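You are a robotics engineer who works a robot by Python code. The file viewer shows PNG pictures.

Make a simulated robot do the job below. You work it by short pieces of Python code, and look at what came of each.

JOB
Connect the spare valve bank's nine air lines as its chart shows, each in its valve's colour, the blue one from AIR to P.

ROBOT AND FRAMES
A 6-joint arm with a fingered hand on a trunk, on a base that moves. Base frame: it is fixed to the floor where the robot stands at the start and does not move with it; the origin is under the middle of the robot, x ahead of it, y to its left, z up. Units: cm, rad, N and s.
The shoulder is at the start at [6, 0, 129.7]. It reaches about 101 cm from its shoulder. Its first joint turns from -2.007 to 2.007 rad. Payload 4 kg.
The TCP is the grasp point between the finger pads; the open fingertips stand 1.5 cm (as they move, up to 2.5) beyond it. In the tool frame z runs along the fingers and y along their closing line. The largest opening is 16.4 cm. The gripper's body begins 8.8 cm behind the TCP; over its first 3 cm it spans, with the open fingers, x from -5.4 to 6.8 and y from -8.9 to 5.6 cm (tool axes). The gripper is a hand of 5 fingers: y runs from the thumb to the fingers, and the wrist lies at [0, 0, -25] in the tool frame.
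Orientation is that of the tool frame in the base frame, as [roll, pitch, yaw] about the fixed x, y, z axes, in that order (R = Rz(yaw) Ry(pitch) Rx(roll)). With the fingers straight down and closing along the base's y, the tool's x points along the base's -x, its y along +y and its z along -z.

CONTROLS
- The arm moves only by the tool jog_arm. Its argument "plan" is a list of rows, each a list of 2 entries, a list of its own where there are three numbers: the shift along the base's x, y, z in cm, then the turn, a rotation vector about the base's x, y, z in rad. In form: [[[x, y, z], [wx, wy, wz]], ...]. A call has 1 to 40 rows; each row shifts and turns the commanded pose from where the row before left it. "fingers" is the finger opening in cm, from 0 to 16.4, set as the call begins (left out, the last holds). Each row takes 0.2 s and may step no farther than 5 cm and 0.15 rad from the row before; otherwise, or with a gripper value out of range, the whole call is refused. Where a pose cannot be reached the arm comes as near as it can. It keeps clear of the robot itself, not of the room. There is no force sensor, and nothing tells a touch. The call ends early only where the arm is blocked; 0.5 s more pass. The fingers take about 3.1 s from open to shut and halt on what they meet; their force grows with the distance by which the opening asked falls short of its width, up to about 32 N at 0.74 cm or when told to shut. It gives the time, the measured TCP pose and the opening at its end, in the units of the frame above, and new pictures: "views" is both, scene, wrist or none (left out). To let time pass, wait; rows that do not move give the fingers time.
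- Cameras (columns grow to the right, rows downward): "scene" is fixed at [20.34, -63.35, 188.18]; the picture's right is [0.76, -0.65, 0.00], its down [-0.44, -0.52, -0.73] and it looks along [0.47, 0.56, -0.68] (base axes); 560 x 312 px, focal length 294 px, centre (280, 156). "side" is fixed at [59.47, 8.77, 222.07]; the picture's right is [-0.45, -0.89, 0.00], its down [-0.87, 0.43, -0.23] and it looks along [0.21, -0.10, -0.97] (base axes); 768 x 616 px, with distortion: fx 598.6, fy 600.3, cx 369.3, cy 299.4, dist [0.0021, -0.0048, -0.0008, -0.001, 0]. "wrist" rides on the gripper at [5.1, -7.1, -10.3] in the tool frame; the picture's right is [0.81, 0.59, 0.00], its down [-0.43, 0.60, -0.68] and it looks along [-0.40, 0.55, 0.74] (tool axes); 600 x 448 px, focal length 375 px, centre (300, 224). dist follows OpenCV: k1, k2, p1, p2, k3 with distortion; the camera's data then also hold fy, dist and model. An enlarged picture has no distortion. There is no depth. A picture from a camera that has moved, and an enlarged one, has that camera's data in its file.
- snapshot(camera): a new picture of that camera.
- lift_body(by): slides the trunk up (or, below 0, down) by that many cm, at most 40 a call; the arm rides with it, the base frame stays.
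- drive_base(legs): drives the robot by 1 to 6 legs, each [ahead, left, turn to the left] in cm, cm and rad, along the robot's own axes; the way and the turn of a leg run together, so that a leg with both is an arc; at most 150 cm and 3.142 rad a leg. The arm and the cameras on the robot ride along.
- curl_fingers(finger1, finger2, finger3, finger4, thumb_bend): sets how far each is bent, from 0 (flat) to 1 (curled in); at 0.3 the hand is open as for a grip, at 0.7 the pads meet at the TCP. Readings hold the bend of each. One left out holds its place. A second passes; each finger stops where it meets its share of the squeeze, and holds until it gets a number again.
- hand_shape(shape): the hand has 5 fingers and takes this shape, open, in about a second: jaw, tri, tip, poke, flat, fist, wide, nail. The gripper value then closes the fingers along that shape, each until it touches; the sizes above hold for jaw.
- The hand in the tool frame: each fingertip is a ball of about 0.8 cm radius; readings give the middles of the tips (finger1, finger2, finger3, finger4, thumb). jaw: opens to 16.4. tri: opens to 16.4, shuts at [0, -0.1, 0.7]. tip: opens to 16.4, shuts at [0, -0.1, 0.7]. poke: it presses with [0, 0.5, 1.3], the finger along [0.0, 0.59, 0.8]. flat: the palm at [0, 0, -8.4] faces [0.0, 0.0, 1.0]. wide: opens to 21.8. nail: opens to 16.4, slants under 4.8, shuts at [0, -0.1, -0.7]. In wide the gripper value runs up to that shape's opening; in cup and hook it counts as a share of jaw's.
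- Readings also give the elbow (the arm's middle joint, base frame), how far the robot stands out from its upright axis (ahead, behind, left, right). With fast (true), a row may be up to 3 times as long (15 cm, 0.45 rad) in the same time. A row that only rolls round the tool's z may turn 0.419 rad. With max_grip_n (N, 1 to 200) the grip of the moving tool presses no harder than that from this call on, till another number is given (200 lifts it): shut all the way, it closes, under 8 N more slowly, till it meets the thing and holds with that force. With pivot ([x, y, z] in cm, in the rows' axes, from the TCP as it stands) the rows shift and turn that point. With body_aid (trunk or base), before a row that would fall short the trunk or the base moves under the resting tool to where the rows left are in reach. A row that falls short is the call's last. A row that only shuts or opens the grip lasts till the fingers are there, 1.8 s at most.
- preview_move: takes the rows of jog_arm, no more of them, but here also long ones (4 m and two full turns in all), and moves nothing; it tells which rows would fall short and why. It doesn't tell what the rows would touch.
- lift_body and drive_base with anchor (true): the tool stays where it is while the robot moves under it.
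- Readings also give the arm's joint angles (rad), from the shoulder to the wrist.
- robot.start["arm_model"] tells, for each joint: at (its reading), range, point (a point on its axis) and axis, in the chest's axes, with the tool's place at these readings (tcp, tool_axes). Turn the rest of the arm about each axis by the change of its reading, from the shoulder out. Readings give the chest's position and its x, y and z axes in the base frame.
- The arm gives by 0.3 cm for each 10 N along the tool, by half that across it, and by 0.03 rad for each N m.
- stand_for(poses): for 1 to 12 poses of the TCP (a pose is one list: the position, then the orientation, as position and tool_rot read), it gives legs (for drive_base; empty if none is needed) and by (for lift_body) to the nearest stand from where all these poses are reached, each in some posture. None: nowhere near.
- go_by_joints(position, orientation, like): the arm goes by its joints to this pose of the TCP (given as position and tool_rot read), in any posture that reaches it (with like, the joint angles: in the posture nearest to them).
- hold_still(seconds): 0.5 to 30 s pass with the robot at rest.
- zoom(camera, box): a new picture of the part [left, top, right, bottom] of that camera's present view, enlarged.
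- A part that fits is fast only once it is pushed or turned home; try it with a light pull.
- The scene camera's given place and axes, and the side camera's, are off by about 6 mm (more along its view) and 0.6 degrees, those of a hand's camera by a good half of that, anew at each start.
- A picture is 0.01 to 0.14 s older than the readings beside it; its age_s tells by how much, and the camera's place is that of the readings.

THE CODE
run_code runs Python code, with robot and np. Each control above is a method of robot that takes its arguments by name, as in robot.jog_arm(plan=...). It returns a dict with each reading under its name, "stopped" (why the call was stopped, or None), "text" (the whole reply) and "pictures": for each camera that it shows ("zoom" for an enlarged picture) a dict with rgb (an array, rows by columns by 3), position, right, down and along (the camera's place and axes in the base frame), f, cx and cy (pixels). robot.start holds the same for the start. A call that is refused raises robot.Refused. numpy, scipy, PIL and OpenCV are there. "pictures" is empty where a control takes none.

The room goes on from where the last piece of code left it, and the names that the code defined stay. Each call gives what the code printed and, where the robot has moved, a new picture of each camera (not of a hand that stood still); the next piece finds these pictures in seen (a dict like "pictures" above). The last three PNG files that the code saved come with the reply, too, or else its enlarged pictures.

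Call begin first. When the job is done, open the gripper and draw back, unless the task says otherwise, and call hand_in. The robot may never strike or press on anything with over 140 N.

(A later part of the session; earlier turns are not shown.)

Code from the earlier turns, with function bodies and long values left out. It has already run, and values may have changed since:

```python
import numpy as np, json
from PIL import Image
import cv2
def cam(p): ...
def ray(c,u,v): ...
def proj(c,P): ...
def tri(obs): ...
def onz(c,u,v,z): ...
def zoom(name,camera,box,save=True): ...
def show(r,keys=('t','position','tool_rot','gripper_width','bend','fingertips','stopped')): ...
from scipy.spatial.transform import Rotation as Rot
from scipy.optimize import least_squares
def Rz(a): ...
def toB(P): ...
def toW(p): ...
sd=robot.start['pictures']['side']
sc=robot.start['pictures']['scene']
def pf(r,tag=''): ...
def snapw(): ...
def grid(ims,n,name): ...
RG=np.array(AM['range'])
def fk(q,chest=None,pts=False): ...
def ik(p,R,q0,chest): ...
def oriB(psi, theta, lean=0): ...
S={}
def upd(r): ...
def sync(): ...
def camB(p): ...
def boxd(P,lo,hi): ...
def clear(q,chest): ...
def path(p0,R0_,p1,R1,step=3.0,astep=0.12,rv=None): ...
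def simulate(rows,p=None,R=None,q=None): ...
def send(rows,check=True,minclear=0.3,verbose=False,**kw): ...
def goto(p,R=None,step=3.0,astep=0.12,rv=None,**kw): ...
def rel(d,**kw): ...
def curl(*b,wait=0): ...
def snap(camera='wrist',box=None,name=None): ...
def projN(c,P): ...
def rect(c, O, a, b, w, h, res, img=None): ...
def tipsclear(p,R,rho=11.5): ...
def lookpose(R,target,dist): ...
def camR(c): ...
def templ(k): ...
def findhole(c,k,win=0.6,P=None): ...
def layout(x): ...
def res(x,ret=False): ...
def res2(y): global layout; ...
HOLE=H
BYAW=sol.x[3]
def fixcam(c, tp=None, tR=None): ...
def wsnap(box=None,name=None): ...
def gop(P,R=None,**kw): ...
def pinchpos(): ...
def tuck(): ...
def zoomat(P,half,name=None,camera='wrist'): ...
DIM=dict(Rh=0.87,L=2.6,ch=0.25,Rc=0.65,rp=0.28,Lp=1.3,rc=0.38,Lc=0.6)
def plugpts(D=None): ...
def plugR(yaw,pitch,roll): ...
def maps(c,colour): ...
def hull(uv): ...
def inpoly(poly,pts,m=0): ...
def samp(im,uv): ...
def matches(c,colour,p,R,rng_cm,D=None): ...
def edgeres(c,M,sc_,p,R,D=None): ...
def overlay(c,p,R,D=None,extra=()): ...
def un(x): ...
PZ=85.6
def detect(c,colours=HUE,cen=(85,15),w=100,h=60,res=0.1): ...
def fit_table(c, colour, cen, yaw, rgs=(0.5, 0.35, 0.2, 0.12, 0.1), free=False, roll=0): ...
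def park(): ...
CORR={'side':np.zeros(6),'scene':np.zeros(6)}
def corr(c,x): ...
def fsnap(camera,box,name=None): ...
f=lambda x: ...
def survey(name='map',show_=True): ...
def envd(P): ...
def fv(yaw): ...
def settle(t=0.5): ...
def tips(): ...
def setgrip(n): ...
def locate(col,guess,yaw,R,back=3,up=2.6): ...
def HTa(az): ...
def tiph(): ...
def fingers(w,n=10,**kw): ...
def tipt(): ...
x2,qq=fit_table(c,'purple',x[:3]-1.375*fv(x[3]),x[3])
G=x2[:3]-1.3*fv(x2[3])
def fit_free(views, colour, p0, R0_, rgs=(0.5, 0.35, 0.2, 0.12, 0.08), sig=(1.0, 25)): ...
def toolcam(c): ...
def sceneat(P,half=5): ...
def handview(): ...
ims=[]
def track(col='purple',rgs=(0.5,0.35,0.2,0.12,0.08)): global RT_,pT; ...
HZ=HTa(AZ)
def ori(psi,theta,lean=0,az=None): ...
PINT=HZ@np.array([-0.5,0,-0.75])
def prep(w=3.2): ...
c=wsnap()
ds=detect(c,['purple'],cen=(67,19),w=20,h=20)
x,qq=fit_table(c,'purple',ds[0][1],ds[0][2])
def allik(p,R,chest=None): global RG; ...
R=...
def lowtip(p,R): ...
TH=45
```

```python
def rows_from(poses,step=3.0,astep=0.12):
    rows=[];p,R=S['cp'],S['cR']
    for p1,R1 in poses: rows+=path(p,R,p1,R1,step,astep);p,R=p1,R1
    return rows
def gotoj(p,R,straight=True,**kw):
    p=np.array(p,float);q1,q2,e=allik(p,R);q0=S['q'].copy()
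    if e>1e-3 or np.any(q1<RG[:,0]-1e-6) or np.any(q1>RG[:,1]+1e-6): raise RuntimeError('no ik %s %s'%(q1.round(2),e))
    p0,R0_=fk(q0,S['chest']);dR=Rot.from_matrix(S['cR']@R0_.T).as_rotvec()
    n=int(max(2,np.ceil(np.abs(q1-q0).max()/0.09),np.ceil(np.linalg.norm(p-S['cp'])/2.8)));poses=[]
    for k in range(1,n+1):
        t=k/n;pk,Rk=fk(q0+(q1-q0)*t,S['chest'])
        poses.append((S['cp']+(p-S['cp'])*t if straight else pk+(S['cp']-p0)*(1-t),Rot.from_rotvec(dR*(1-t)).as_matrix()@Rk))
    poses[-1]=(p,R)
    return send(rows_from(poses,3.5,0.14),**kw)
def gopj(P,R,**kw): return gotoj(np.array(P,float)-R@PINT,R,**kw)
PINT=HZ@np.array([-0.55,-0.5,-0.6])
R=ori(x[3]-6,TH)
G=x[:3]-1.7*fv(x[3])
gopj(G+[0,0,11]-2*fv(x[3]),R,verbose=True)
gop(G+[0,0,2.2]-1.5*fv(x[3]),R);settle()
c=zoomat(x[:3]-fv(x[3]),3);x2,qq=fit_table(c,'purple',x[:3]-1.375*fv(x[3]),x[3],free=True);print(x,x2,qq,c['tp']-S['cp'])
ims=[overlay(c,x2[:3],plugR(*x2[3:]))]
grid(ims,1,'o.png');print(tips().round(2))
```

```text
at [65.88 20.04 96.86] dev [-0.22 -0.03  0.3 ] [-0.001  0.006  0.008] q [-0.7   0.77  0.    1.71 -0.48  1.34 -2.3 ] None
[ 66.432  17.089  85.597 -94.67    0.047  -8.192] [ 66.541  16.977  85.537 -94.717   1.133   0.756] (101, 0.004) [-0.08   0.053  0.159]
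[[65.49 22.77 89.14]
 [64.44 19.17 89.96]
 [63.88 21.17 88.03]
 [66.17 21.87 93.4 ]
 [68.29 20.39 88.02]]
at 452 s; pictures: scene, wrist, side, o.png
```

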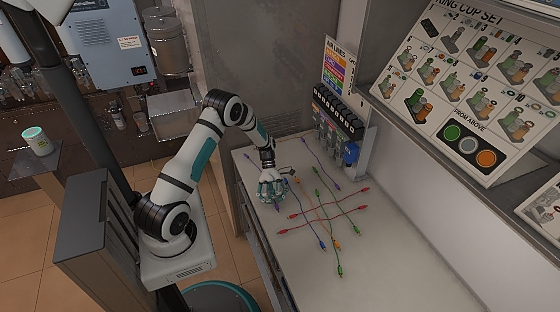

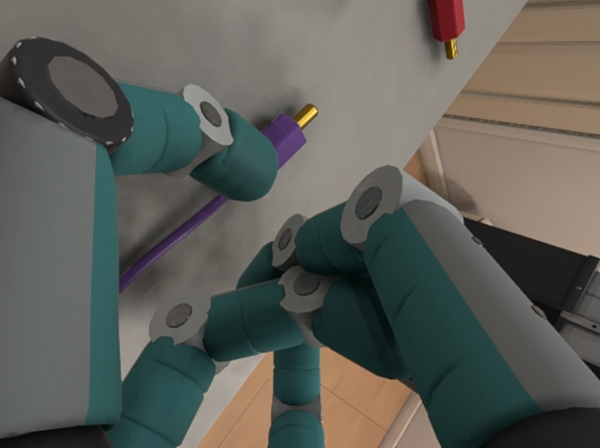

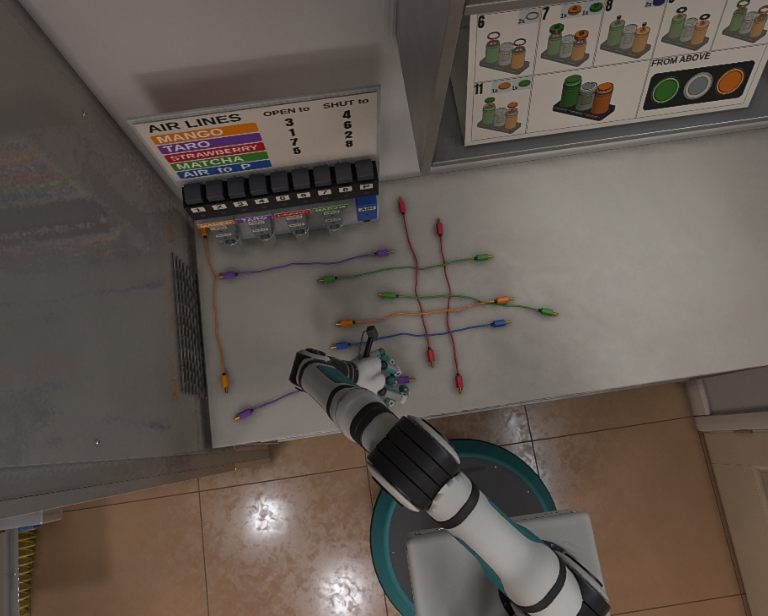

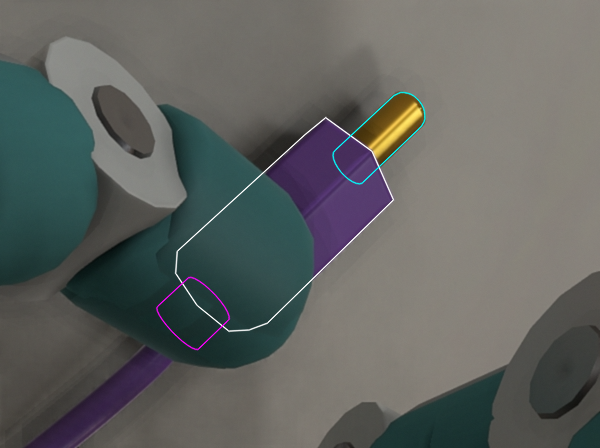

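```python
THUMB=HZ@np.array([-0.73,-2.25,-0.78])
def lv(yaw): return fv(yaw+90)
def place_thumb(c,x2,back=1.7,side=1.68,h=0.17):
    want=x2[:3]-back*fv(x2[3])+side*lv(x2[3])+[0,0,h]
    return want-(c['tp']+c['tR']@THUMB)
d=place_thumb(c,x2);print(d)
rel([d[0],d[1],0]);rel([0,0,d[2]],step=0.7,verbose=True);setgrip(8);print(tiph(),tips()[[2,4]].round(2).tolist())
def handview(): return toolcam(snap('wrist',[215,115,415,264]))
ims=[]
c=handview();Rp=plugR(*x2[3:]);pT=S['R'].T@(x2[:3]-S['p']);RT_=S['R'].T@Rp;track()
for k in range(2):
    curl(None,None,0.8,None,None,wait=2);print(tiph(),S['r']['bend']);track()
for dz in (0.8,4):
    rel([0,0,dz],step=0.8);r=settle();print(tiph());track()
grid(ims+[sceneat(S['p'])['rgb']],3,'o.png')
```

```text
[-0.02  -1.744 -2.238]
at [65.91 17.89 85.82] dev [-0.12  0.06  0.3 ] [-0.004  0.002  0.007] q [-0.67  1.    0.    1.66 -0.53  1.18 -2.22] None
f1[-1.18, 0.79, -2.75] f2[1.95, 1.33, -0.83] f3[-0.68, 2.28, -0.8] f4[2.24, 0.01, -5.17] th[-0.76, -2.21, -0.78] [[63.84, 19.34, 85.88], [68.27, 18.57, 85.79]]
   plug [ 0.53 -0.47  0.71] [0.71 0.13 0.69] ([97], 0.008)
f1[-1.18, 0.79, -2.75] f2[1.95, 1.33, -0.83] f3[-0.63, 1.8, -0.67] f4[2.24, 0.01, -5.17] th[-0.7, -2.21, -0.72] [0.89, 0.68, 0.7, 1.0, 0.56]
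   plug [ 0.52 -0.49  0.77] [0.71 0.13 0.69] ([100], 0.009)
f1[-1.18, 0.79, -2.75] f2[1.95, 1.33, -0.83] f3[-0.51, 1.62, -0.62] f4[2.24, 0.01, -5.17] th[-0.63, -2.2, -0.79] [0.89, 0.68, 0.71, 1.0, 0.58]
   plug [ 0.5  -0.46  0.9 ] [0.71 0.14 0.69] ([102], 0.009)
f1[-1.18, 0.79, -2.75] f2[1.95, 1.33, -0.83] f3[-0.51, 1.62, -0.62] f4[2.24, 0.01, -5.17] th[-0.75, -2.34, -0.68]
   plug [-0.18 -0.46  1.52] [0.75 0.09 0.66] ([124], 0.009)
f1[-1.18, 0.79, -2.75] f2[1.95, 1.33, -0.83] f3[-0.51, 1.62, -0.62] f4[2.24, 0.01, -5.17] th[-0.74, -2.24, -0.73]
   plug [-0.18 -0.46  1.52] [0.75 0.09 0.66] ([0], 9)
at 463 s; pictures: scene, wrist, side, o.png
```

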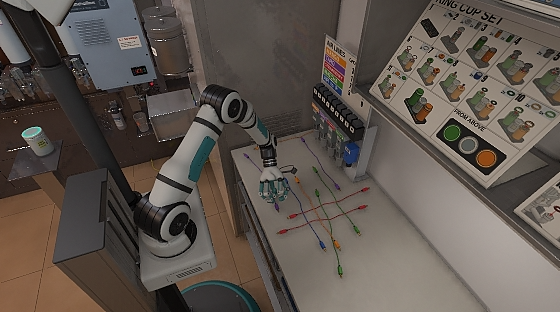

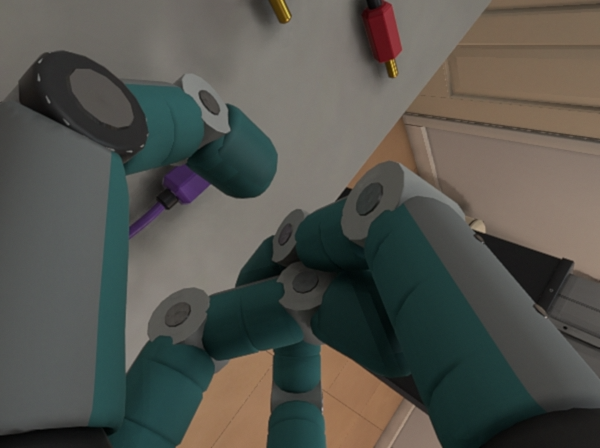

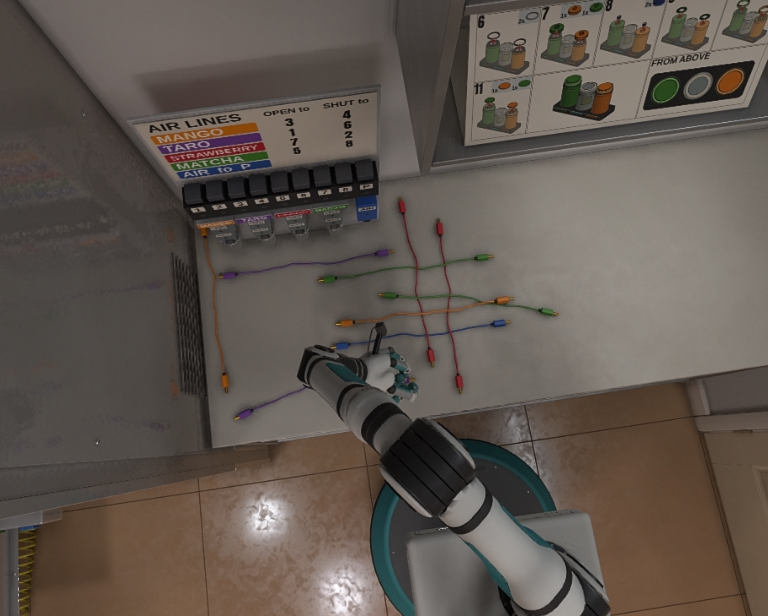

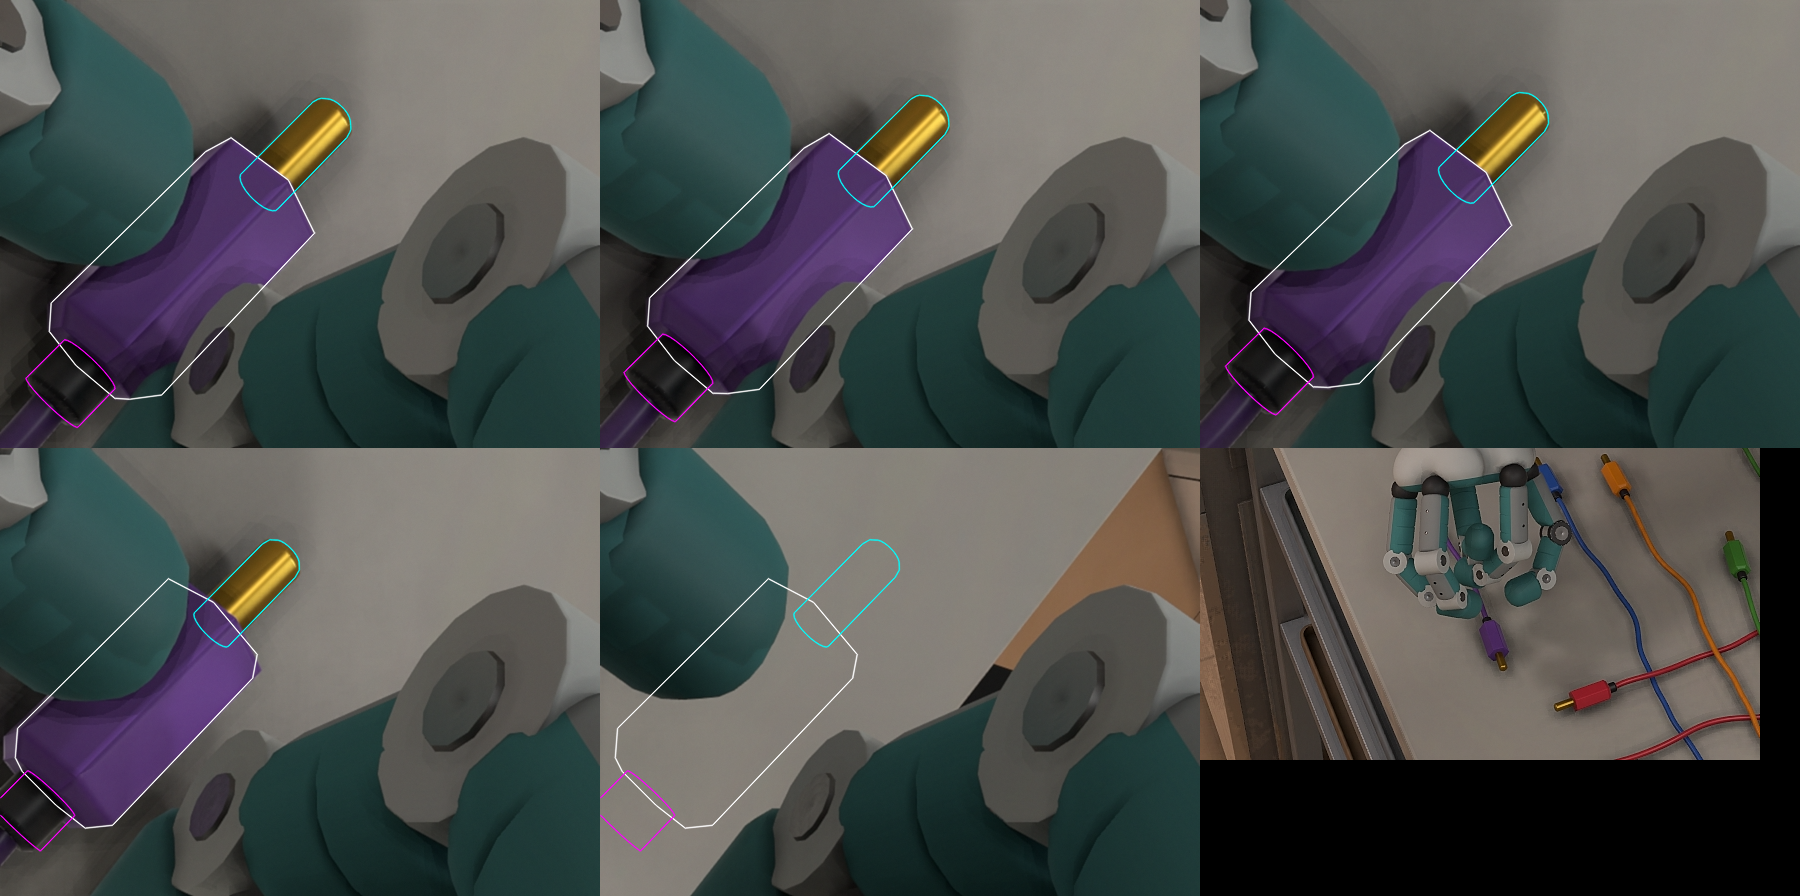

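```python
prep(3.2);sync()
gop(G+[0,0,2.2]-1.5*fv(x[3]),R);settle()
c=zoomat(x[:3]-fv(x[3]),3);x2,qq=fit_table(c,'purple',x[:3]-1.375*fv(x[3]),x[3],free=True);print(x2,qq,c['tp']-S['cp'])
d=place_thumb(c,x2,h=0.32);print(d)
rel([d[0],d[1],0]);rel([0,0,d[2]],step=0.7,verbose=True);setgrip(14);print(tiph(),tips()[[2,4]].round(2).tolist())
ims=[]
Rp=plugR(*x2[3:]);pT=S['R'].T@(x2[:3]-S['p']);RT_=S['R'].T@Rp;track()
for k in range(4):
    curl(None,None,0.8,None,None,wait=1.5);print(tiph(),S['r']['bend'],S['p'].round(2))
track()
for dz in (0.3,0.5,4):
    rel([0,0,dz],step=0.3);r=settle();print(tiph());track()
grid(ims+[sceneat(S['p'])['rgb']],3,'o.png')
```

```text
f1[-1.74, 1.28, -3.81] f2[2.01, 1.39, -0.72] f3[-0.81, 2.25, -0.8] f4[-5.79, 0.08, 0.91] th[-0.77, -2.3, -0.72] [0.96, 0.68, 0.68, 0.45, 0.54]
at [66.2  19.69 88.39] dev [0.15 0.11 0.63] [ 0.018 -0.002 -0.002] q [-0.69  0.95  0.    1.65 -0.5   1.22 -2.25] None
[ 66.432  17.089  85.6   -94.67    0.      0.   ] (5, 9) [0.197 0.372 0.477]
[-0.413 -1.925 -2.369]
at [65.96 18.14 86.64] dev [0.33 0.5  1.25] [ 0.068 -0.028  0.002] q [-0.66  0.94  0.    1.72 -0.52  1.11 -2.23] None
f1[-1.65, 1.24, -4.86] f2[2.01, 1.39, -0.72] f3[-0.81, 2.25, -0.8] f4[-1.05, 0.28, -2.39] th[-0.63, -1.9, -1.07] [[63.85, 19.68, 86.78], [67.93, 18.94, 87.17]]
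   plug [ 0.16 -1.35  1.4 ] [0.73 0.23 0.64] ([14], 0.009)
f1[-1.71, 1.31, -4.74] f2[2.01, 1.39, -0.72] f3[0.12, -0.22, -0.46] f4[-1.01, 0.35, -2.25] th[-0.66, -2.06, -1.06] [1.0, 0.68, 0.77, 0.8, 0.58] [65.89 18.27 86.65]
f1[-1.71, 1.31, -4.74] f2[2.01, 1.39, -0.72] f3[0.22, -0.47, -0.57] f4[-1.01, 0.35, -2.25] th[-0.65, -2.01, -1.09] [1.0, 0.68, 0.78, 0.8, 0.58] [65.92 18.29 86.61]
f1[-1.71, 1.31, -4.74] f2[2.01, 1.39, -0.72] f3[0.22, -0.47, -0.57] f4[-0.83, 0.28, -2.16] th[-0.67, -1.95, -1.08] [1.0, 0.68, 0.78, 0.8, 0.57] [65.91 18.32 86.6 ]
f1[-1.71, 1.31, -4.74] f2[2.01, 1.39, -0.72] f3[0.22, -0.47, -0.57] f4[-0.83, 0.28, -2.16] th[-0.68, -1.96, -1.16] [1.0, 0.68, 0.78, 0.8, 0.57] [65.91 18.33 86.63]
   plug [ 0.48 -1.73  1.28] [0.77 0.07 0.63] ([73], 0.006)
at [65.87 18.37 86.66] dev [0.23 0.72 0.97] [ 0.059 -0.022  0.001] q [-0.66  0.94  0.    1.71 -0.52  1.12 -2.23] None
f1[-1.71, 1.31, -4.74] f2[2.01, 1.39, -0.72] f3[0.22, -0.47, -0.57] f4[-0.86, 0.19, -2.22] th[-0.67, -1.97, -1.03]
   plug [ 0.46 -1.75  1.33] [0.76 0.07 0.64] ([70], 0.006)
at [65.84 18.09 86.92] dev [0.21 0.45 0.73] [ 0.042 -0.015  0.003] q [-0.66  0.94  0.    1.7  -0.52  1.14 -2.23] None
f1[-1.71, 1.31, -4.74] f2[2.01, 1.39, -0.72] f3[0.22, -0.47, -0.57] f4[-0.86, 0.19, -2.22] th[-0.67, -2.06, -0.86]
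   plug [ 0.26 -1.89  1.3 ] [0.75 0.07 0.66] ([70], 0.006)
f1[-1.61, 1.25, -4.76] f2[2.01, 1.39, -0.72] f3[0.22, -0.47, -0.57] f4[-1.0, 0.24, -2.26] th[-0.8, -2.3, -0.82]
   plug [ 0.26 -1.89  1.3 ] [0.75 0.07 0.66] ([0], 9)
at 504 s; pictures: scene, wrist, side, o.png
```

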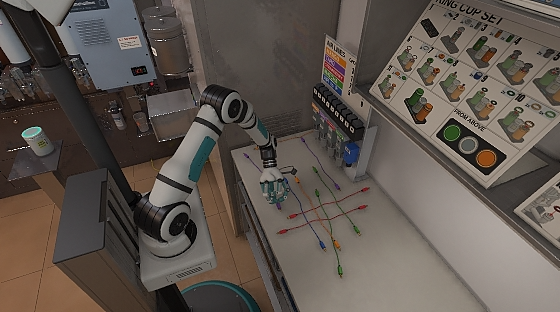

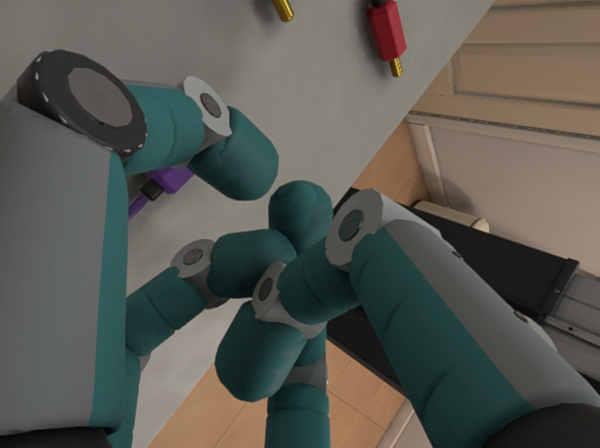

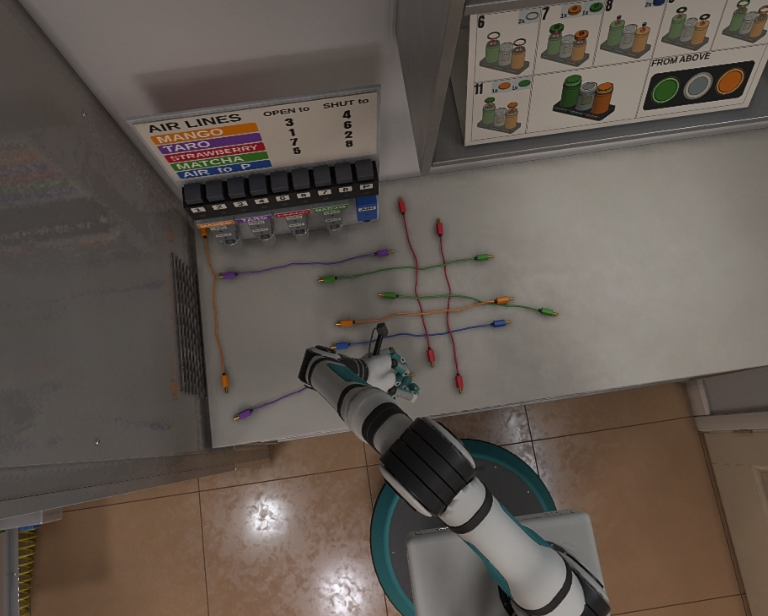

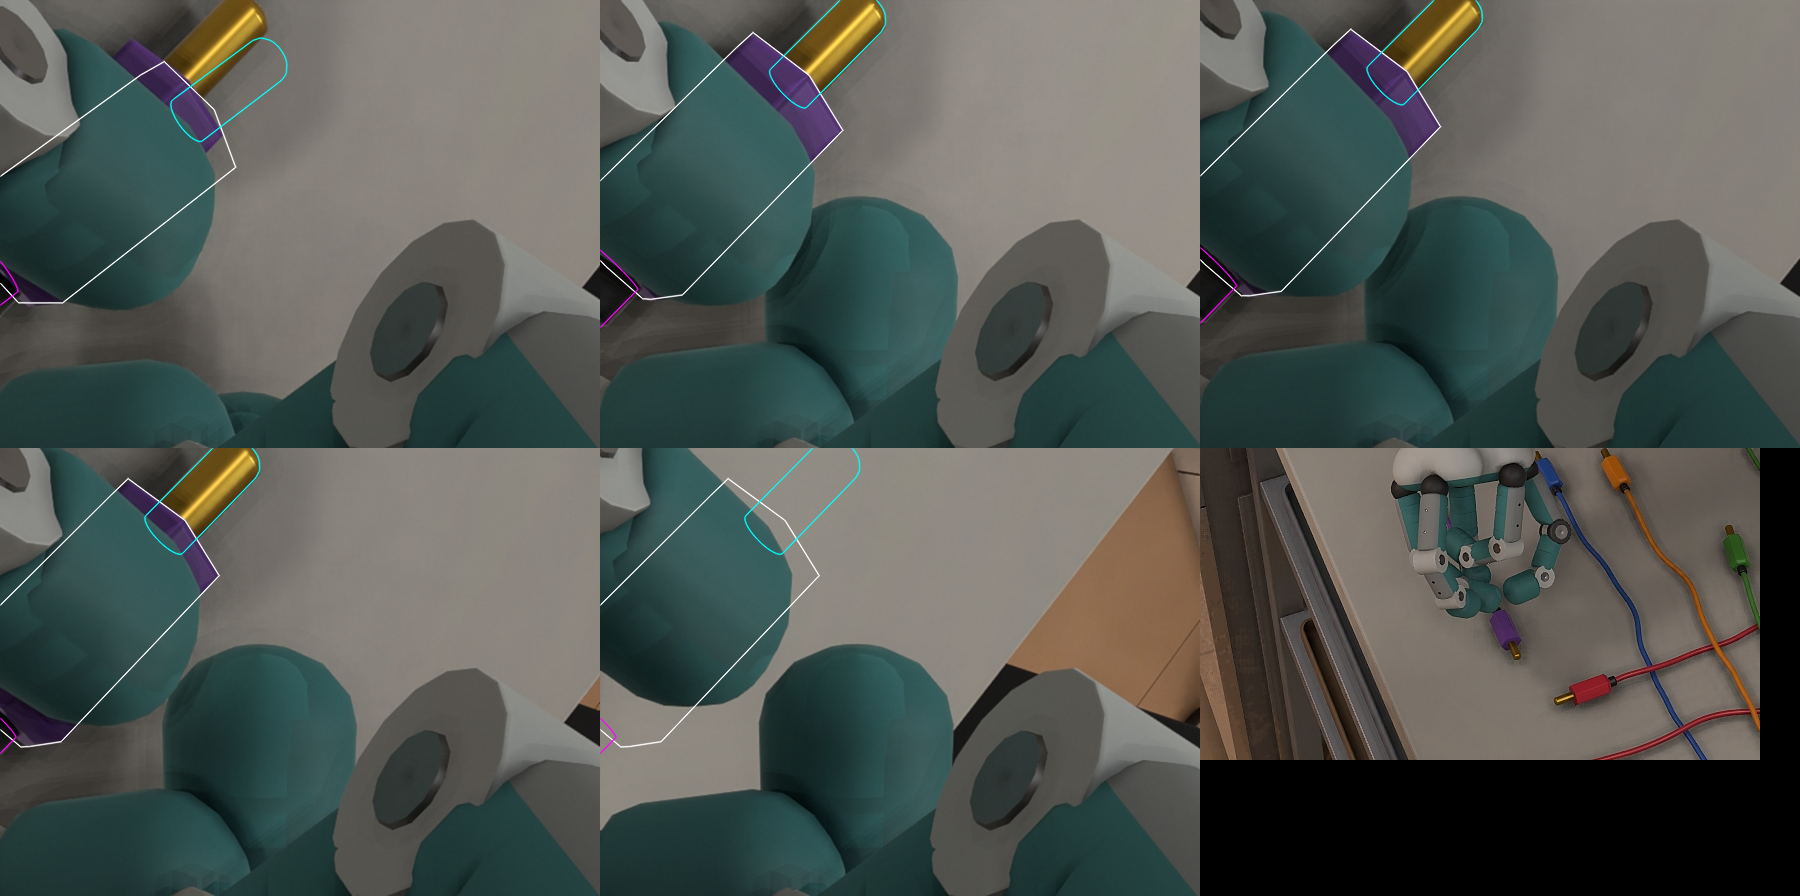

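```python
def prep(w=3.2):
    assert tipsclear(S['p'],S['R'],12.5)>2.5, 'too low for finger reset'
    setgrip(200);curl(.4,.4,.4,.4,.4,wait=1);upd(robot.hand_shape(shape='nail'));fingers(w,16)
    curl(None,None,None,1.0,None,wait=2.5)
    curl(1.0,None,None,None,None,wait=2.5);print(tiph(),S['r']['bend'])
    b=S['r']['bend'];assert b[3]>0.97 and b[0]>0.86, 'tuck failed'
def good(qq,n=70,e=0.02): assert np.sum(qq[0])>=n and qq[1]<e, 'bad fit %s'%(qq,)
def look(col,x,R,up=2.4,back=3.2):
    gop(x[:3]-back*fv(x[3])+[0,0,up],R);settle()
    assert np.linalg.norm(S['p']-S['cp'])<0.55,'deviation'
    c=zoomat(x[:3]-fv(x[3]),3.2)
    x2,qq=fit_table(c,col,x[:3]-1.375*fv(x[3]),x[3],rgs=(0.8,0.6,0.4,0.25,0.15,0.1),free=True);print('look',x2.round(2),qq)
    Image.fromarray(overlay(c,x2[:3],plugR(*x2[3:]))).save('look.png');good(qq)
    return c,x2
sync();rel([0,0,10]);prep(3.2);sync()
c=wsnap();ds=detect(c,['purple'],cen=(67,19),w=20,h=20);print(ds)
x=np.array([66.9,17.0,PZ,-88,0,0])
R=ori(x[3]-6,TH);gop(x[:3]-3.2*fv(x[3])+[0,0,8],R)
c,x2=look('purple',x,R)
```

```text
f1[-1.22, 0.92, -2.69] f2[1.87, 1.34, -0.7] f3[-0.75, 2.24, -0.7] f4[2.15, 0.04, -5.09] th[-0.73, -2.25, -0.72] [0.89, 0.68, 0.68, 1.0, 0.58]
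[]
look [ 67.47  17.05  85.66 -91.29   1.35   0.43] (93, 0.005)
at 524 s; pictures: scene, wrist, side, look.png
```

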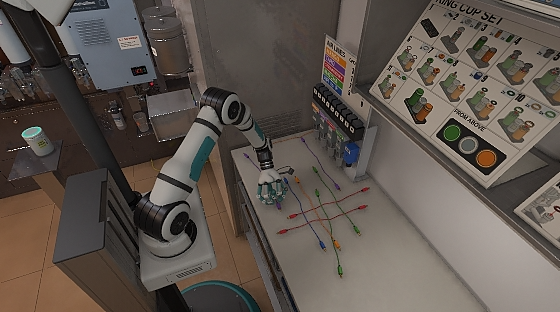

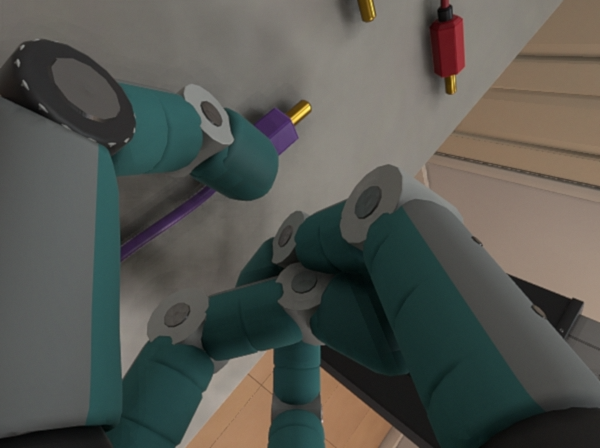

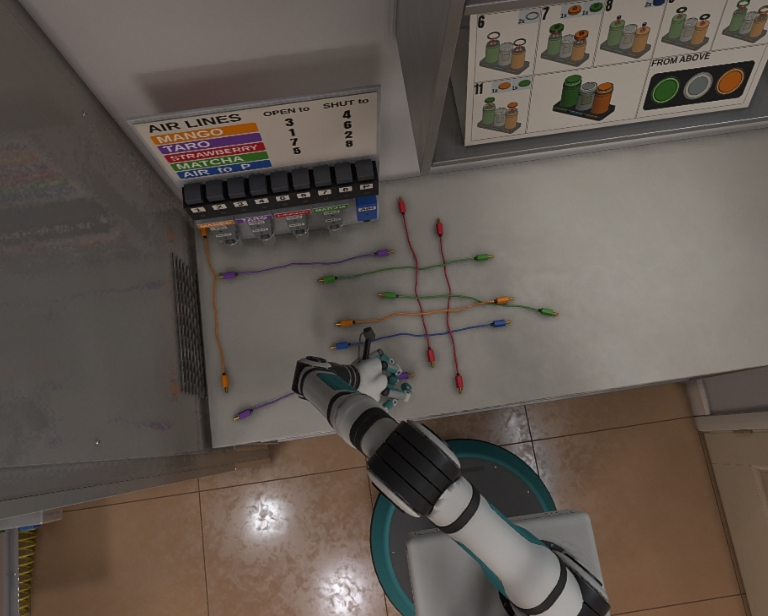

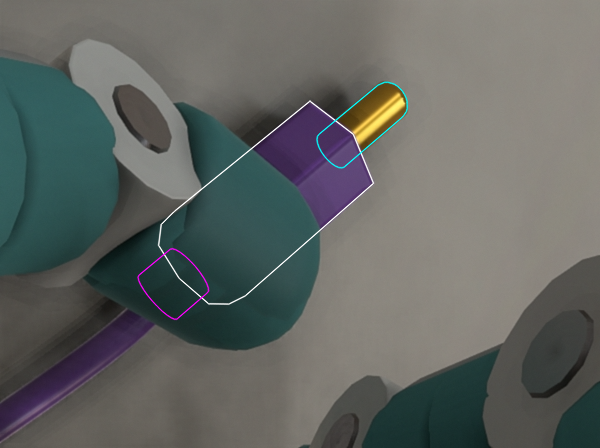

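```python
x=x2.copy();x[2]=PZ;R=ori(x[3]-6,TH)
c,x2=look('purple',x,R,back=3.8)
d=place_thumb(c,x2,h=0.3);print(d)
rel([d[0],d[1],0]);rel([0,0,d[2]],step=0.7,verbose=True);setgrip(14);print(tiph(),tips()[[2,4]].round(2).tolist())
assert np.linalg.norm(S['p']-S['cp'])<0.55
ims=[]
Rp=plugR(*x2[3:]);pT=S['R'].T@(x2[:3]-S['p']);RT_=S['R'].T@Rp;track()
for k in range(4):
    curl(None,None,0.8,None,None,wait=1.5);print(tiph(),S['r']['bend'],S['p'].round(2))
track()
for dz in (0.3,0.5,4):
    rel([0,0,dz],step=0.3);r=settle();print(tiph());track()
grid(ims+[sceneat(S['p'])['rgb']],3,'o.png')
```

```text
look [ 67.45  17.04  85.61 -90.97   1.3   -1.34] (111, 0.004)
[-0.149 -2.101 -2.104]
at [66.98 17.89 85.83] dev [ 0.16 -0.12 -0.03] [0.002 0.003 0.   ] q [-0.67  1.    0.    1.66 -0.57  1.17 -2.25] None
f1[-1.16, 0.85, -2.65] f2[1.87, 1.34, -0.7] f3[-0.64, 2.28, -0.86] f4[2.23, 0.04, -5.2] th[-0.66, -2.19, -0.81] [[64.86, 19.26, 86.0], [69.29, 18.68, 85.95]]
   plug [ 0.56 -0.5   0.74] [0.71 0.13 0.69] ([98], 0.009)
f1[-1.16, 0.85, -2.65] f2[1.87, 1.34, -0.7] f3[-0.5, 1.58, -0.62] f4[2.23, 0.04, -5.2] th[-0.68, -2.25, -0.78] [0.89, 0.68, 0.71, 1.0, 0.56] [66.79 17.87 85.72]
f1[-1.16, 0.85, -2.65] f2[1.87, 1.34, -0.7] f3[0.0, 0.37, -0.23] f4[2.23, 0.04, -5.2] th[-0.7, -2.25, -0.73] [0.89, 0.68, 0.74, 1.0, 0.58] [66.66 18.05 85.86]
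f1[-1.16, 0.85, -2.65] f2[1.87, 1.34, -0.7] f3[0.09, 0.21, -0.16] f4[2.23, 0.04, -5.2] th[-0.72, -2.32, -0.7] [0.89, 0.68, 0.75, 1.0, 0.58] [66.65 18.04 85.88]
f1[-1.16, 0.85, -2.65] f2[1.87, 1.34, -0.7] f3[0.22, 0.12, -0.3] f4[2.23, 0.04, -5.2] th[-0.73, -2.43, -0.7] [0.89, 0.68, 0.75, 1.0, 0.58] [66.64 18.05 85.89]
   plug [ 0.94 -1.06  0.98] [ 0.92 -0.24  0.32] ([118], 0.007)
f1[-1.16, 0.85, -2.65] f2[1.87, 1.34, -0.7] f3[0.09, -0.04, -0.4] f4[2.23, 0.04, -5.2] th[-0.82, -2.42, -0.64]
   plug [ 1.18 -1.36  0.82] [ 0.91 -0.18  0.37] ([109], 0.007)
f1[-1.16, 0.85, -2.65] f2[1.87, 1.34, -0.7] f3[0.16, -0.15, -0.42] f4[2.23, 0.04, -5.2] th[-0.85, -2.54, -0.59]
   plug [ 1.28 -1.5   0.74] [ 0.91 -0.16  0.38] ([105], 0.007)
f1[-1.16, 0.85, -2.65] f2[1.87, 1.34, -0.7] f3[0.16, -0.15, -0.42] f4[2.23, 0.04, -5.2] th[-0.85, -2.54, -0.59]
   plug [ 1.13 -1.38  0.77] [ 0.96 -0.21  0.2 ] ([115], 0.007)
at 544 s; pictures: scene, wrist, side, look.png, o.png
```

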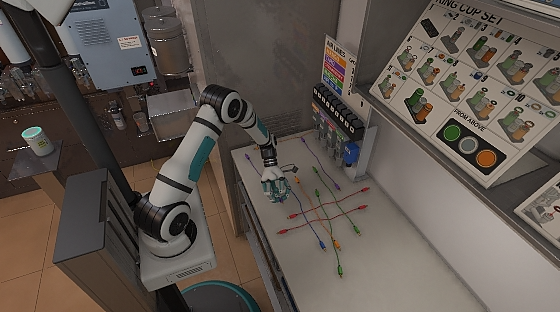

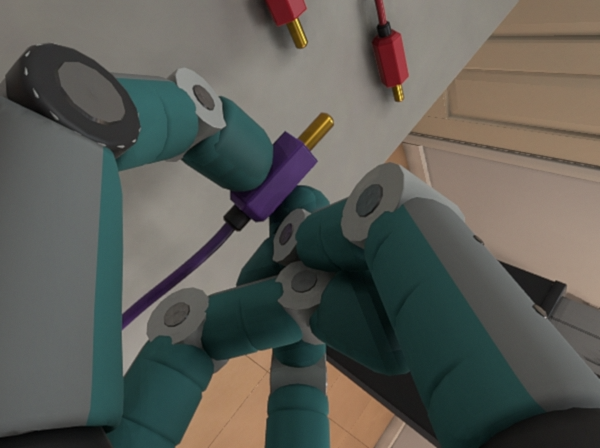

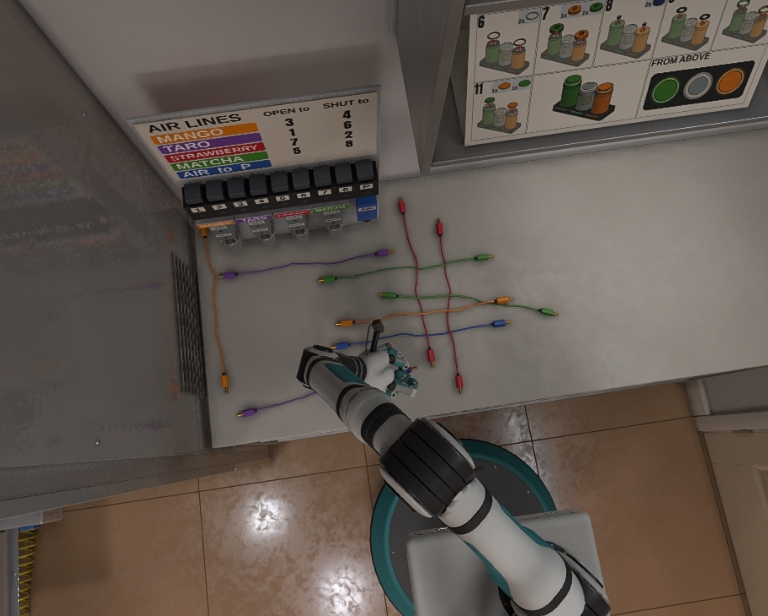

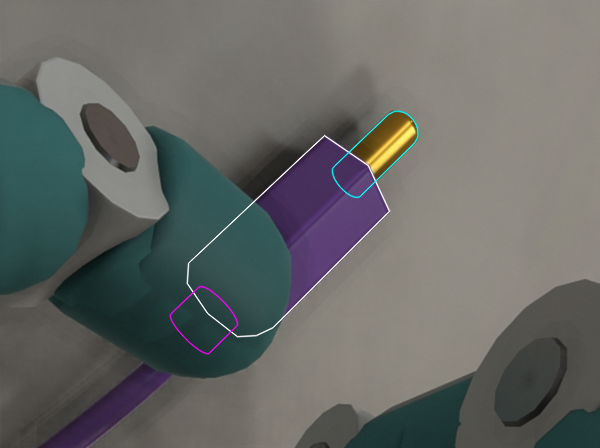

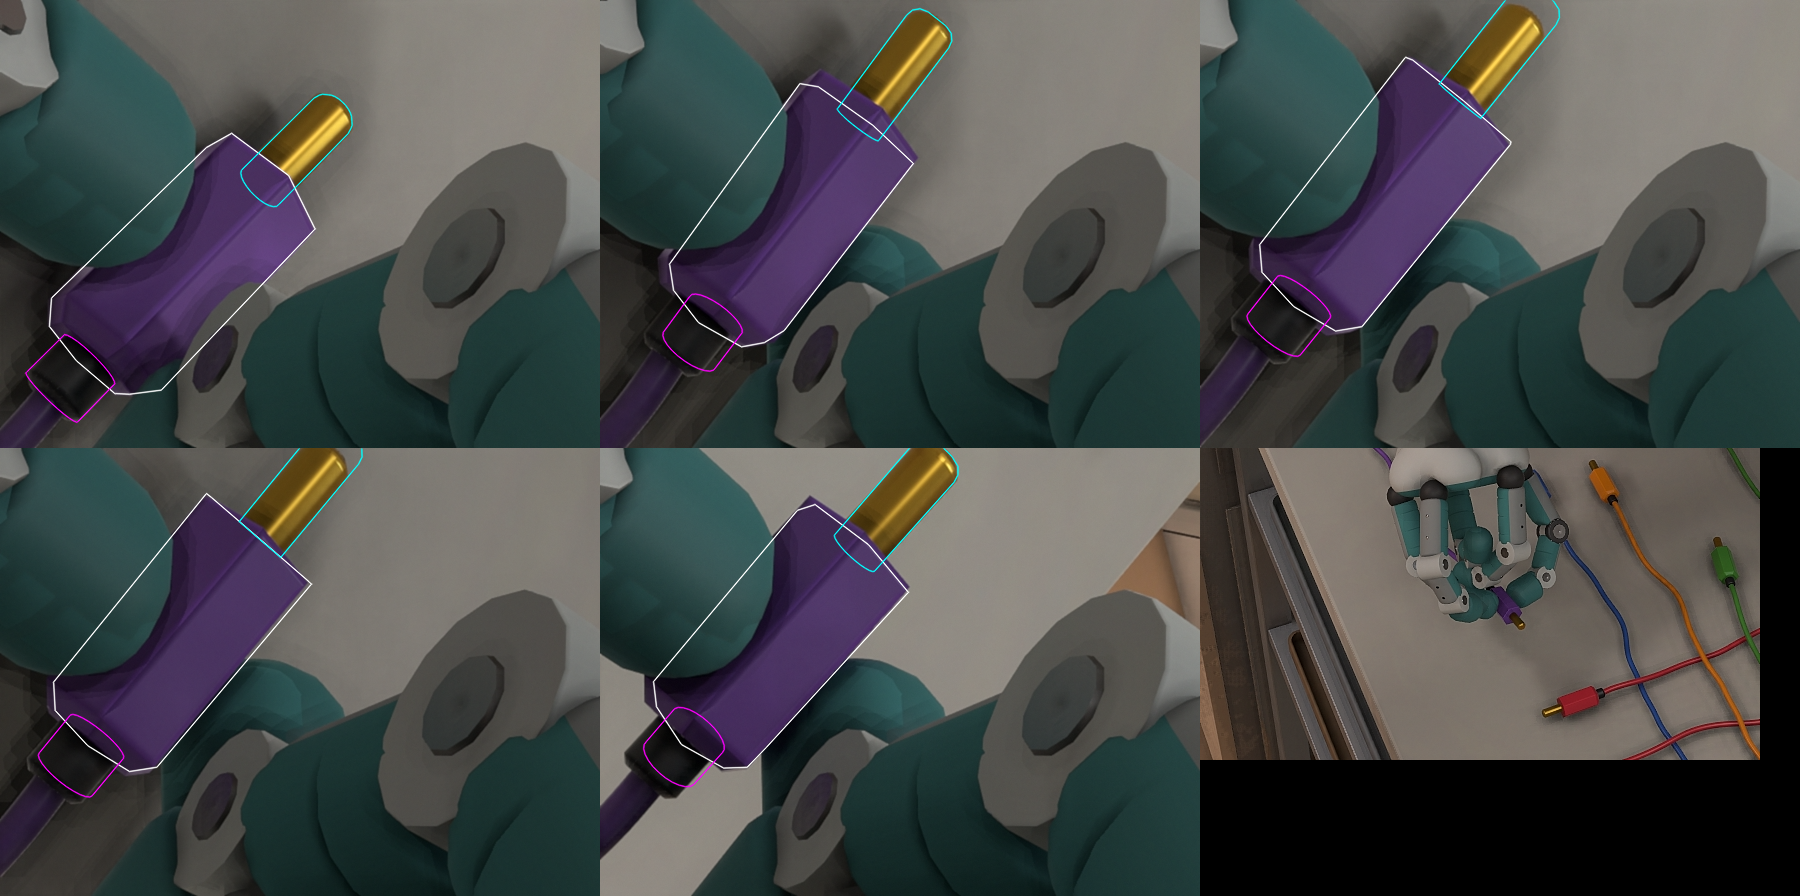

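```python
KN2=[(col,x) for col,x,qq in S['plugs'] if (col,round(x[1])) in [('green',33),('green',-6),('purple',57),('purple',17),('red',12),('red',4),('orange',30),('blue',32),('blue',-7),('green',19)]]
obsC=[]
for col,xk in KN2:
    uv=projN(camB(sc),xk[:3])[0];c=snap('scene',[uv[0]-47,uv[1]-26,uv[0]+47,uv[1]+26])
    ds=detect(c,[col],cen=xk[:2],w=14,h=14)
    if not ds: continue
    d=min(ds,key=lambda d:np.linalg.norm(d[1][:2]-xk[:2]));xx,qq=fit_table(c,col,d[1],xk[3]);print(col,(xx[:4]-xk[:4]).round(2),qq)
    if qq[0]>70 and qq[1]<0.03: obsC.append((c,xk[:3],projN(c,xx[:3])[0]))
def solvec():
    f=lambda x:np.r_[np.concatenate([(projN(corr(c,x),P)[0]-uv)/c['f']*135/0.07 for c,P,uv in obsC]),x[:3]/0.8,x[3:]/0.012]
    so=least_squares(f,np.zeros(6),loss='soft_l1');CORR['scene']=so.x;print(so.x,np.abs(so.fun[:-6]).round(1))
solvec()
for box in ([295,90,389,142],[295,115,389,167]):
    cb=snap('scene',box);cc=corr(cb,CORR['scene'])
    for k in HOLE:
        f=findhole(cc,k,0.9)
        if f and f[1]>0.6: obsC.append((cb,HOLE[k],f[0]));print(k,round(f[1],2),(f[2]-HOLE[k]).round(2)[1:],end=' ')
solvec()
def sideat(P,half=5):
    c0=corr(camB(sd),CORR['side']);uv,z=projN(c0,P);h=max(half*c0['f']/z,51.4);w=h*768/616
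    return fsnap('side',[uv[0]-w,uv[1]-h,uv[0]+w,uv[1]+h])
def crop(im,c,P,half=4,size=448):
    uv,z=projN(c,P);h=half*c['f']/z;M=np.array([[size/2/h,0,size/2-uv[0]*size/2/h],[0,size/2/h,size/2-uv[1]*size/2/h]]);return M
def ovz(c,p,R,half=4,extra=()):
    uv,z=projN(c,p-R[:,0]*0.7);s=224/(half*c['f']/z);d=dict(c)
    M=np.array([[s,0,223.5-uv[0]*s],[0,s,223.5-uv[1]*s]]);d['rgb']=cv2.warpAffine(c['rgb'],M,(448,448),flags=cv2.INTER_CUBIC)
    d['f']=c['f']*s;d['cx']=(c['cx']-0.5)*s+M[0,2]+0.5;d['cy']=(c['cy']-0.5)*s+M[1,2]+0.5;d.pop('fy',None)
    return overlay(d,p,R,extra=extra)
def handbox(): return [205,85,425,249]
cw=wsnap(handbox());c1=sceneat(S['p'],3);c2=sideat(S['p'],3)
best=[]
for pit in (-15,0,15):
  for yw in (-15,0,15):
    p0=cw['tp']+cw['tR']@np.array([1.1,-1.3,0.7]);p,Rp,qq=fit_free([cw,c1,c2],'purple',p0,plugR(-91+yw,pit,0));best.append((qq[1],-sum(qq[0]),p,Rp,qq))
best.sort(key=lambda b:b[0])
for b in best[:4]: print(b[2].round(2),b[3][:,0].round(2),b[4])
p,Rp=best[0][2:4];print('tool',cw['tR'].T@(p-cw['tp']),cw['tR'].T@Rp[:,0])
grid([ovz(c,p,Rp) for c in (cw,c1,c2)],3,'o.png')
```

```text
blue [ 0.12  0.6   0.   -0.04] (148, 0.015)
green [-0.01  0.16 -0.   -0.97] (124, 0.007)
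green [ 0.1   0.75 -0.   -0.09] (121, 0.008)
green [ 0.12  0.63 -0.   -0.25] (152, 0.014)
orange [ 0.12  0.25 -0.   -1.65] (123, 0.012)
purple [-0.15  0.13  0.    2.9 ] (97, 0.009)
purple [-0.01  0.39 -0.   -0.27] (136, 0.017)
red [-0.11  0.47  0.    1.46] (137, 0.009)
red [0.   0.53 0.   1.52] (142, 0.01)
[-0.399 -1.142  0.335  0.003 -0.    -0.001] [0.6 0.2 1.  1.1 1.4 3.7 0.4 0.7 1.2 0.3 0.7 0.3 0.4 0.4 0.5 0.3 0.2 0. ]
1 0.82 [-0.18 -0.22] 2 0.84 [-0.19 -0.2 ] 3 0.84 [-0.17 -0.21] 4 0.89 [-0.17 -0.21] 5 0.88 [-0.18 -0.2 ] 6 0.87 [-0.16 -0.2 ] 7 0.82 [-0.13 -0.2 ] 8 0.82 [-0.14 -0.19] P 0.81 [-0.13 -0.19] MO 0.87 [-0.19 -0.17] MS 0.86 [-0.21 -0.15] TO 0.89 [-0.18 -0.16] TS 0.92 [-0.19 -0.14] SO 0.94 [-0.16 -0.17] SS 0.95 [-0.16 -0.14] 6 0.86 [-0.16 -0.2 ] 7 0.82 [-0.13 -0.2 ] 8 0.82 [-0.14 -0.18] P 0.81 [-0.13 -0.18] MS 0.87 [-0.21 -0.15] TO 0.89 [-0.18 -0.16] TS 0.91 [-0.18 -0.14] SO 0.94 [-0.16 -0.16] SS 0.95 [-0.16 -0.13] GO 0.97 [-0.15 -0.14] GS 0.97 [-0.16 -0.12] AIR 0.88 [-0.15 -0.12] [-0.884 -1.218  1.034  0.001 -0.001 -0.002] [2.1 1.1 0.  0.3 2.6 4.6 0.6 0.3 0.5 0.9 1.6 2.1 0.1 0.6 0.3 0.7 0.8 0.6 0.3 0.1 0.2 0.1 0.2 0.1 0.1 0.1 0.  0.1 0.1 0.1 0.1 0.  0.1 0.  0.2 0.  0.  0.3 0.2
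 0.4 0.1 0.2 0.2 0.3 0.1 0.3 0.2 0.3 0.1 0.  0.1 0.1 0.1 0.1 0.2 0.  0.1 0.4 0.1 0.2 0.2 0.3 0.  0.2 0.2 0.2 0.3 0.1 0.4 0.3 0.5 0.2]
[68.27 16.58 90.4 ] [ 0.15 -0.98  0.16] ([129, 101, 94], 0.013)
[68.27 16.58 90.4 ] [ 0.15 -0.98  0.16] ([130, 102, 93], 0.013)
[68.28 16.59 90.4 ] [ 0.14 -0.98  0.16] ([130, 103, 89], 0.015)
[68.28 16.59 90.4 ] [ 0.14 -0.98  0.16] ([130, 103, 89], 0.015)
tool [ 1.083 -1.297  0.994] [ 0.829 -0.014  0.558]
at 544 s; pictures: o.png
```

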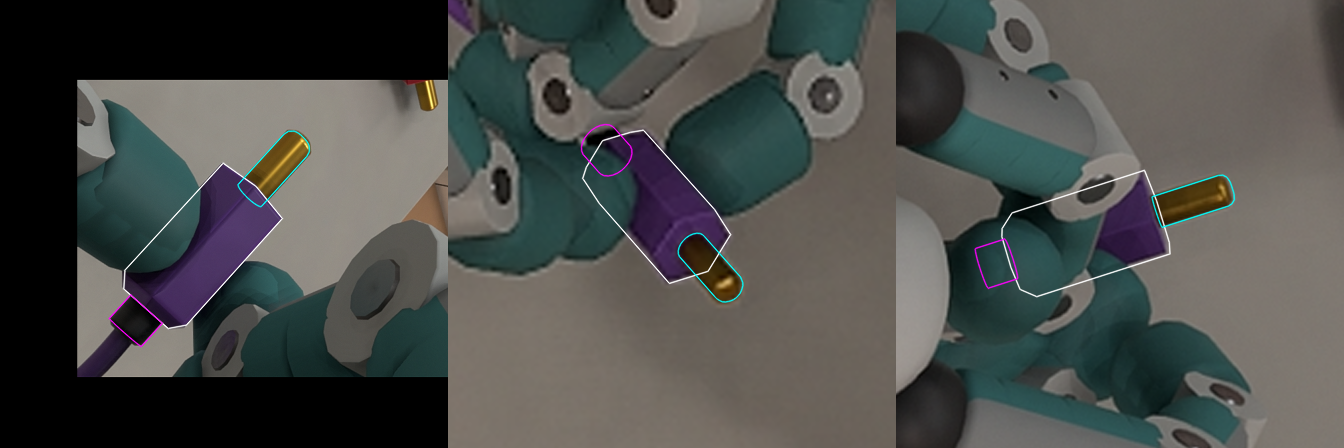

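```python
G_={'p':cw['tR'].T@(p-cw['tp']),'R':cw['tR'].T@Rp,'col':'purple'}
NAX=Rz(BYAW)@np.array([1.,0,0])
def insR(lean,a=None,dirn=None):
    a=G_['R'][:,0] if a is None else a;n=NAX if dirn is None else dirn
    w=np.array([0,0,-1.]);w=w-a*(w@a);w/=np.linalg.norm(w)
    W=np.array([0,-np.sin(np.radians(lean)),np.cos(np.radians(lean))]);W=W-n*(W@n);W/=np.linalg.norm(W)
    return np.c_[n,W,np.cross(n,W)]@np.c_[a,w,np.cross(a,w)].T
def inspose(k,gap,lean):
    R=insR(lean);return HOLE[k]-NAX*(gap+DIM['Lp'])-R@G_['p'],R
for ln in (0,20,40,60):
    p_,R_=inspose('TS',-1.4,ln);q,q2,e=allik(p_,R_);print(ln,q.round(2),e,clear(q,S['chest']))
rel([0,0,7])
p_,R_=inspose('TS',12,35)
gotoj(p_+[0,-6,0],R_,verbose=True)
p_,R_=inspose('TS',5,35);goto(p_,R_,verbose=True);settle();print(tiph())
```

```text
0 [-0.61  1.11  0.    0.89 -0.52  0.7   2.52] 5.31803645985918e-06 (np.float64(0.9921333408923827), 'cam', 'bank')
20 [-0.53  1.01  0.    1.14 -0.1   0.32  2.3 ] 2.058120652484999e-06 (np.float64(0.9771208396053792), 'cam', 'bank')
40 [-0.45  0.99  0.    1.28  1.52  0.25  0.84] 5.0635571006396916e-05 (np.float64(0.9611846576594472), 'cam', 'bank')
60 [-0.38  1.07  0.    1.32  2.12  0.58  0.4 ] 3.384044393142938e-05 (np.float64(0.9480804354976042), 'cam', 'bank')
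at [80.08 31.18 98.38] dev [ 0.08 -0.17 -0.06] [-0.001  0.002 -0.001] q [-0.23  0.68  0.    1.84  1.3   0.76 -0.85] None
at [86.14 37.21 98.69] dev [ 0.26 -0.1  -0.1 ] [-0.004  0.004  0.001] q [-0.48  0.67  0.    1.87  2.42  0.26 -0.12] None
at [93.29 42.97 99.02] dev [ 0.41 -0.36  0.23] [-0.001  0.002  0.002] q [-0.51  0.84  0.    1.52  1.79  0.16  0.55] None
f1[-1.16, 0.85, -2.65] f2[1.87, 1.34, -0.7] f3[0.16, -0.15, -0.42] f4[2.23, 0.04, -5.2] th[-0.83, -2.5, -0.6]
at 560 s; pictures: scene, wrist, side
```

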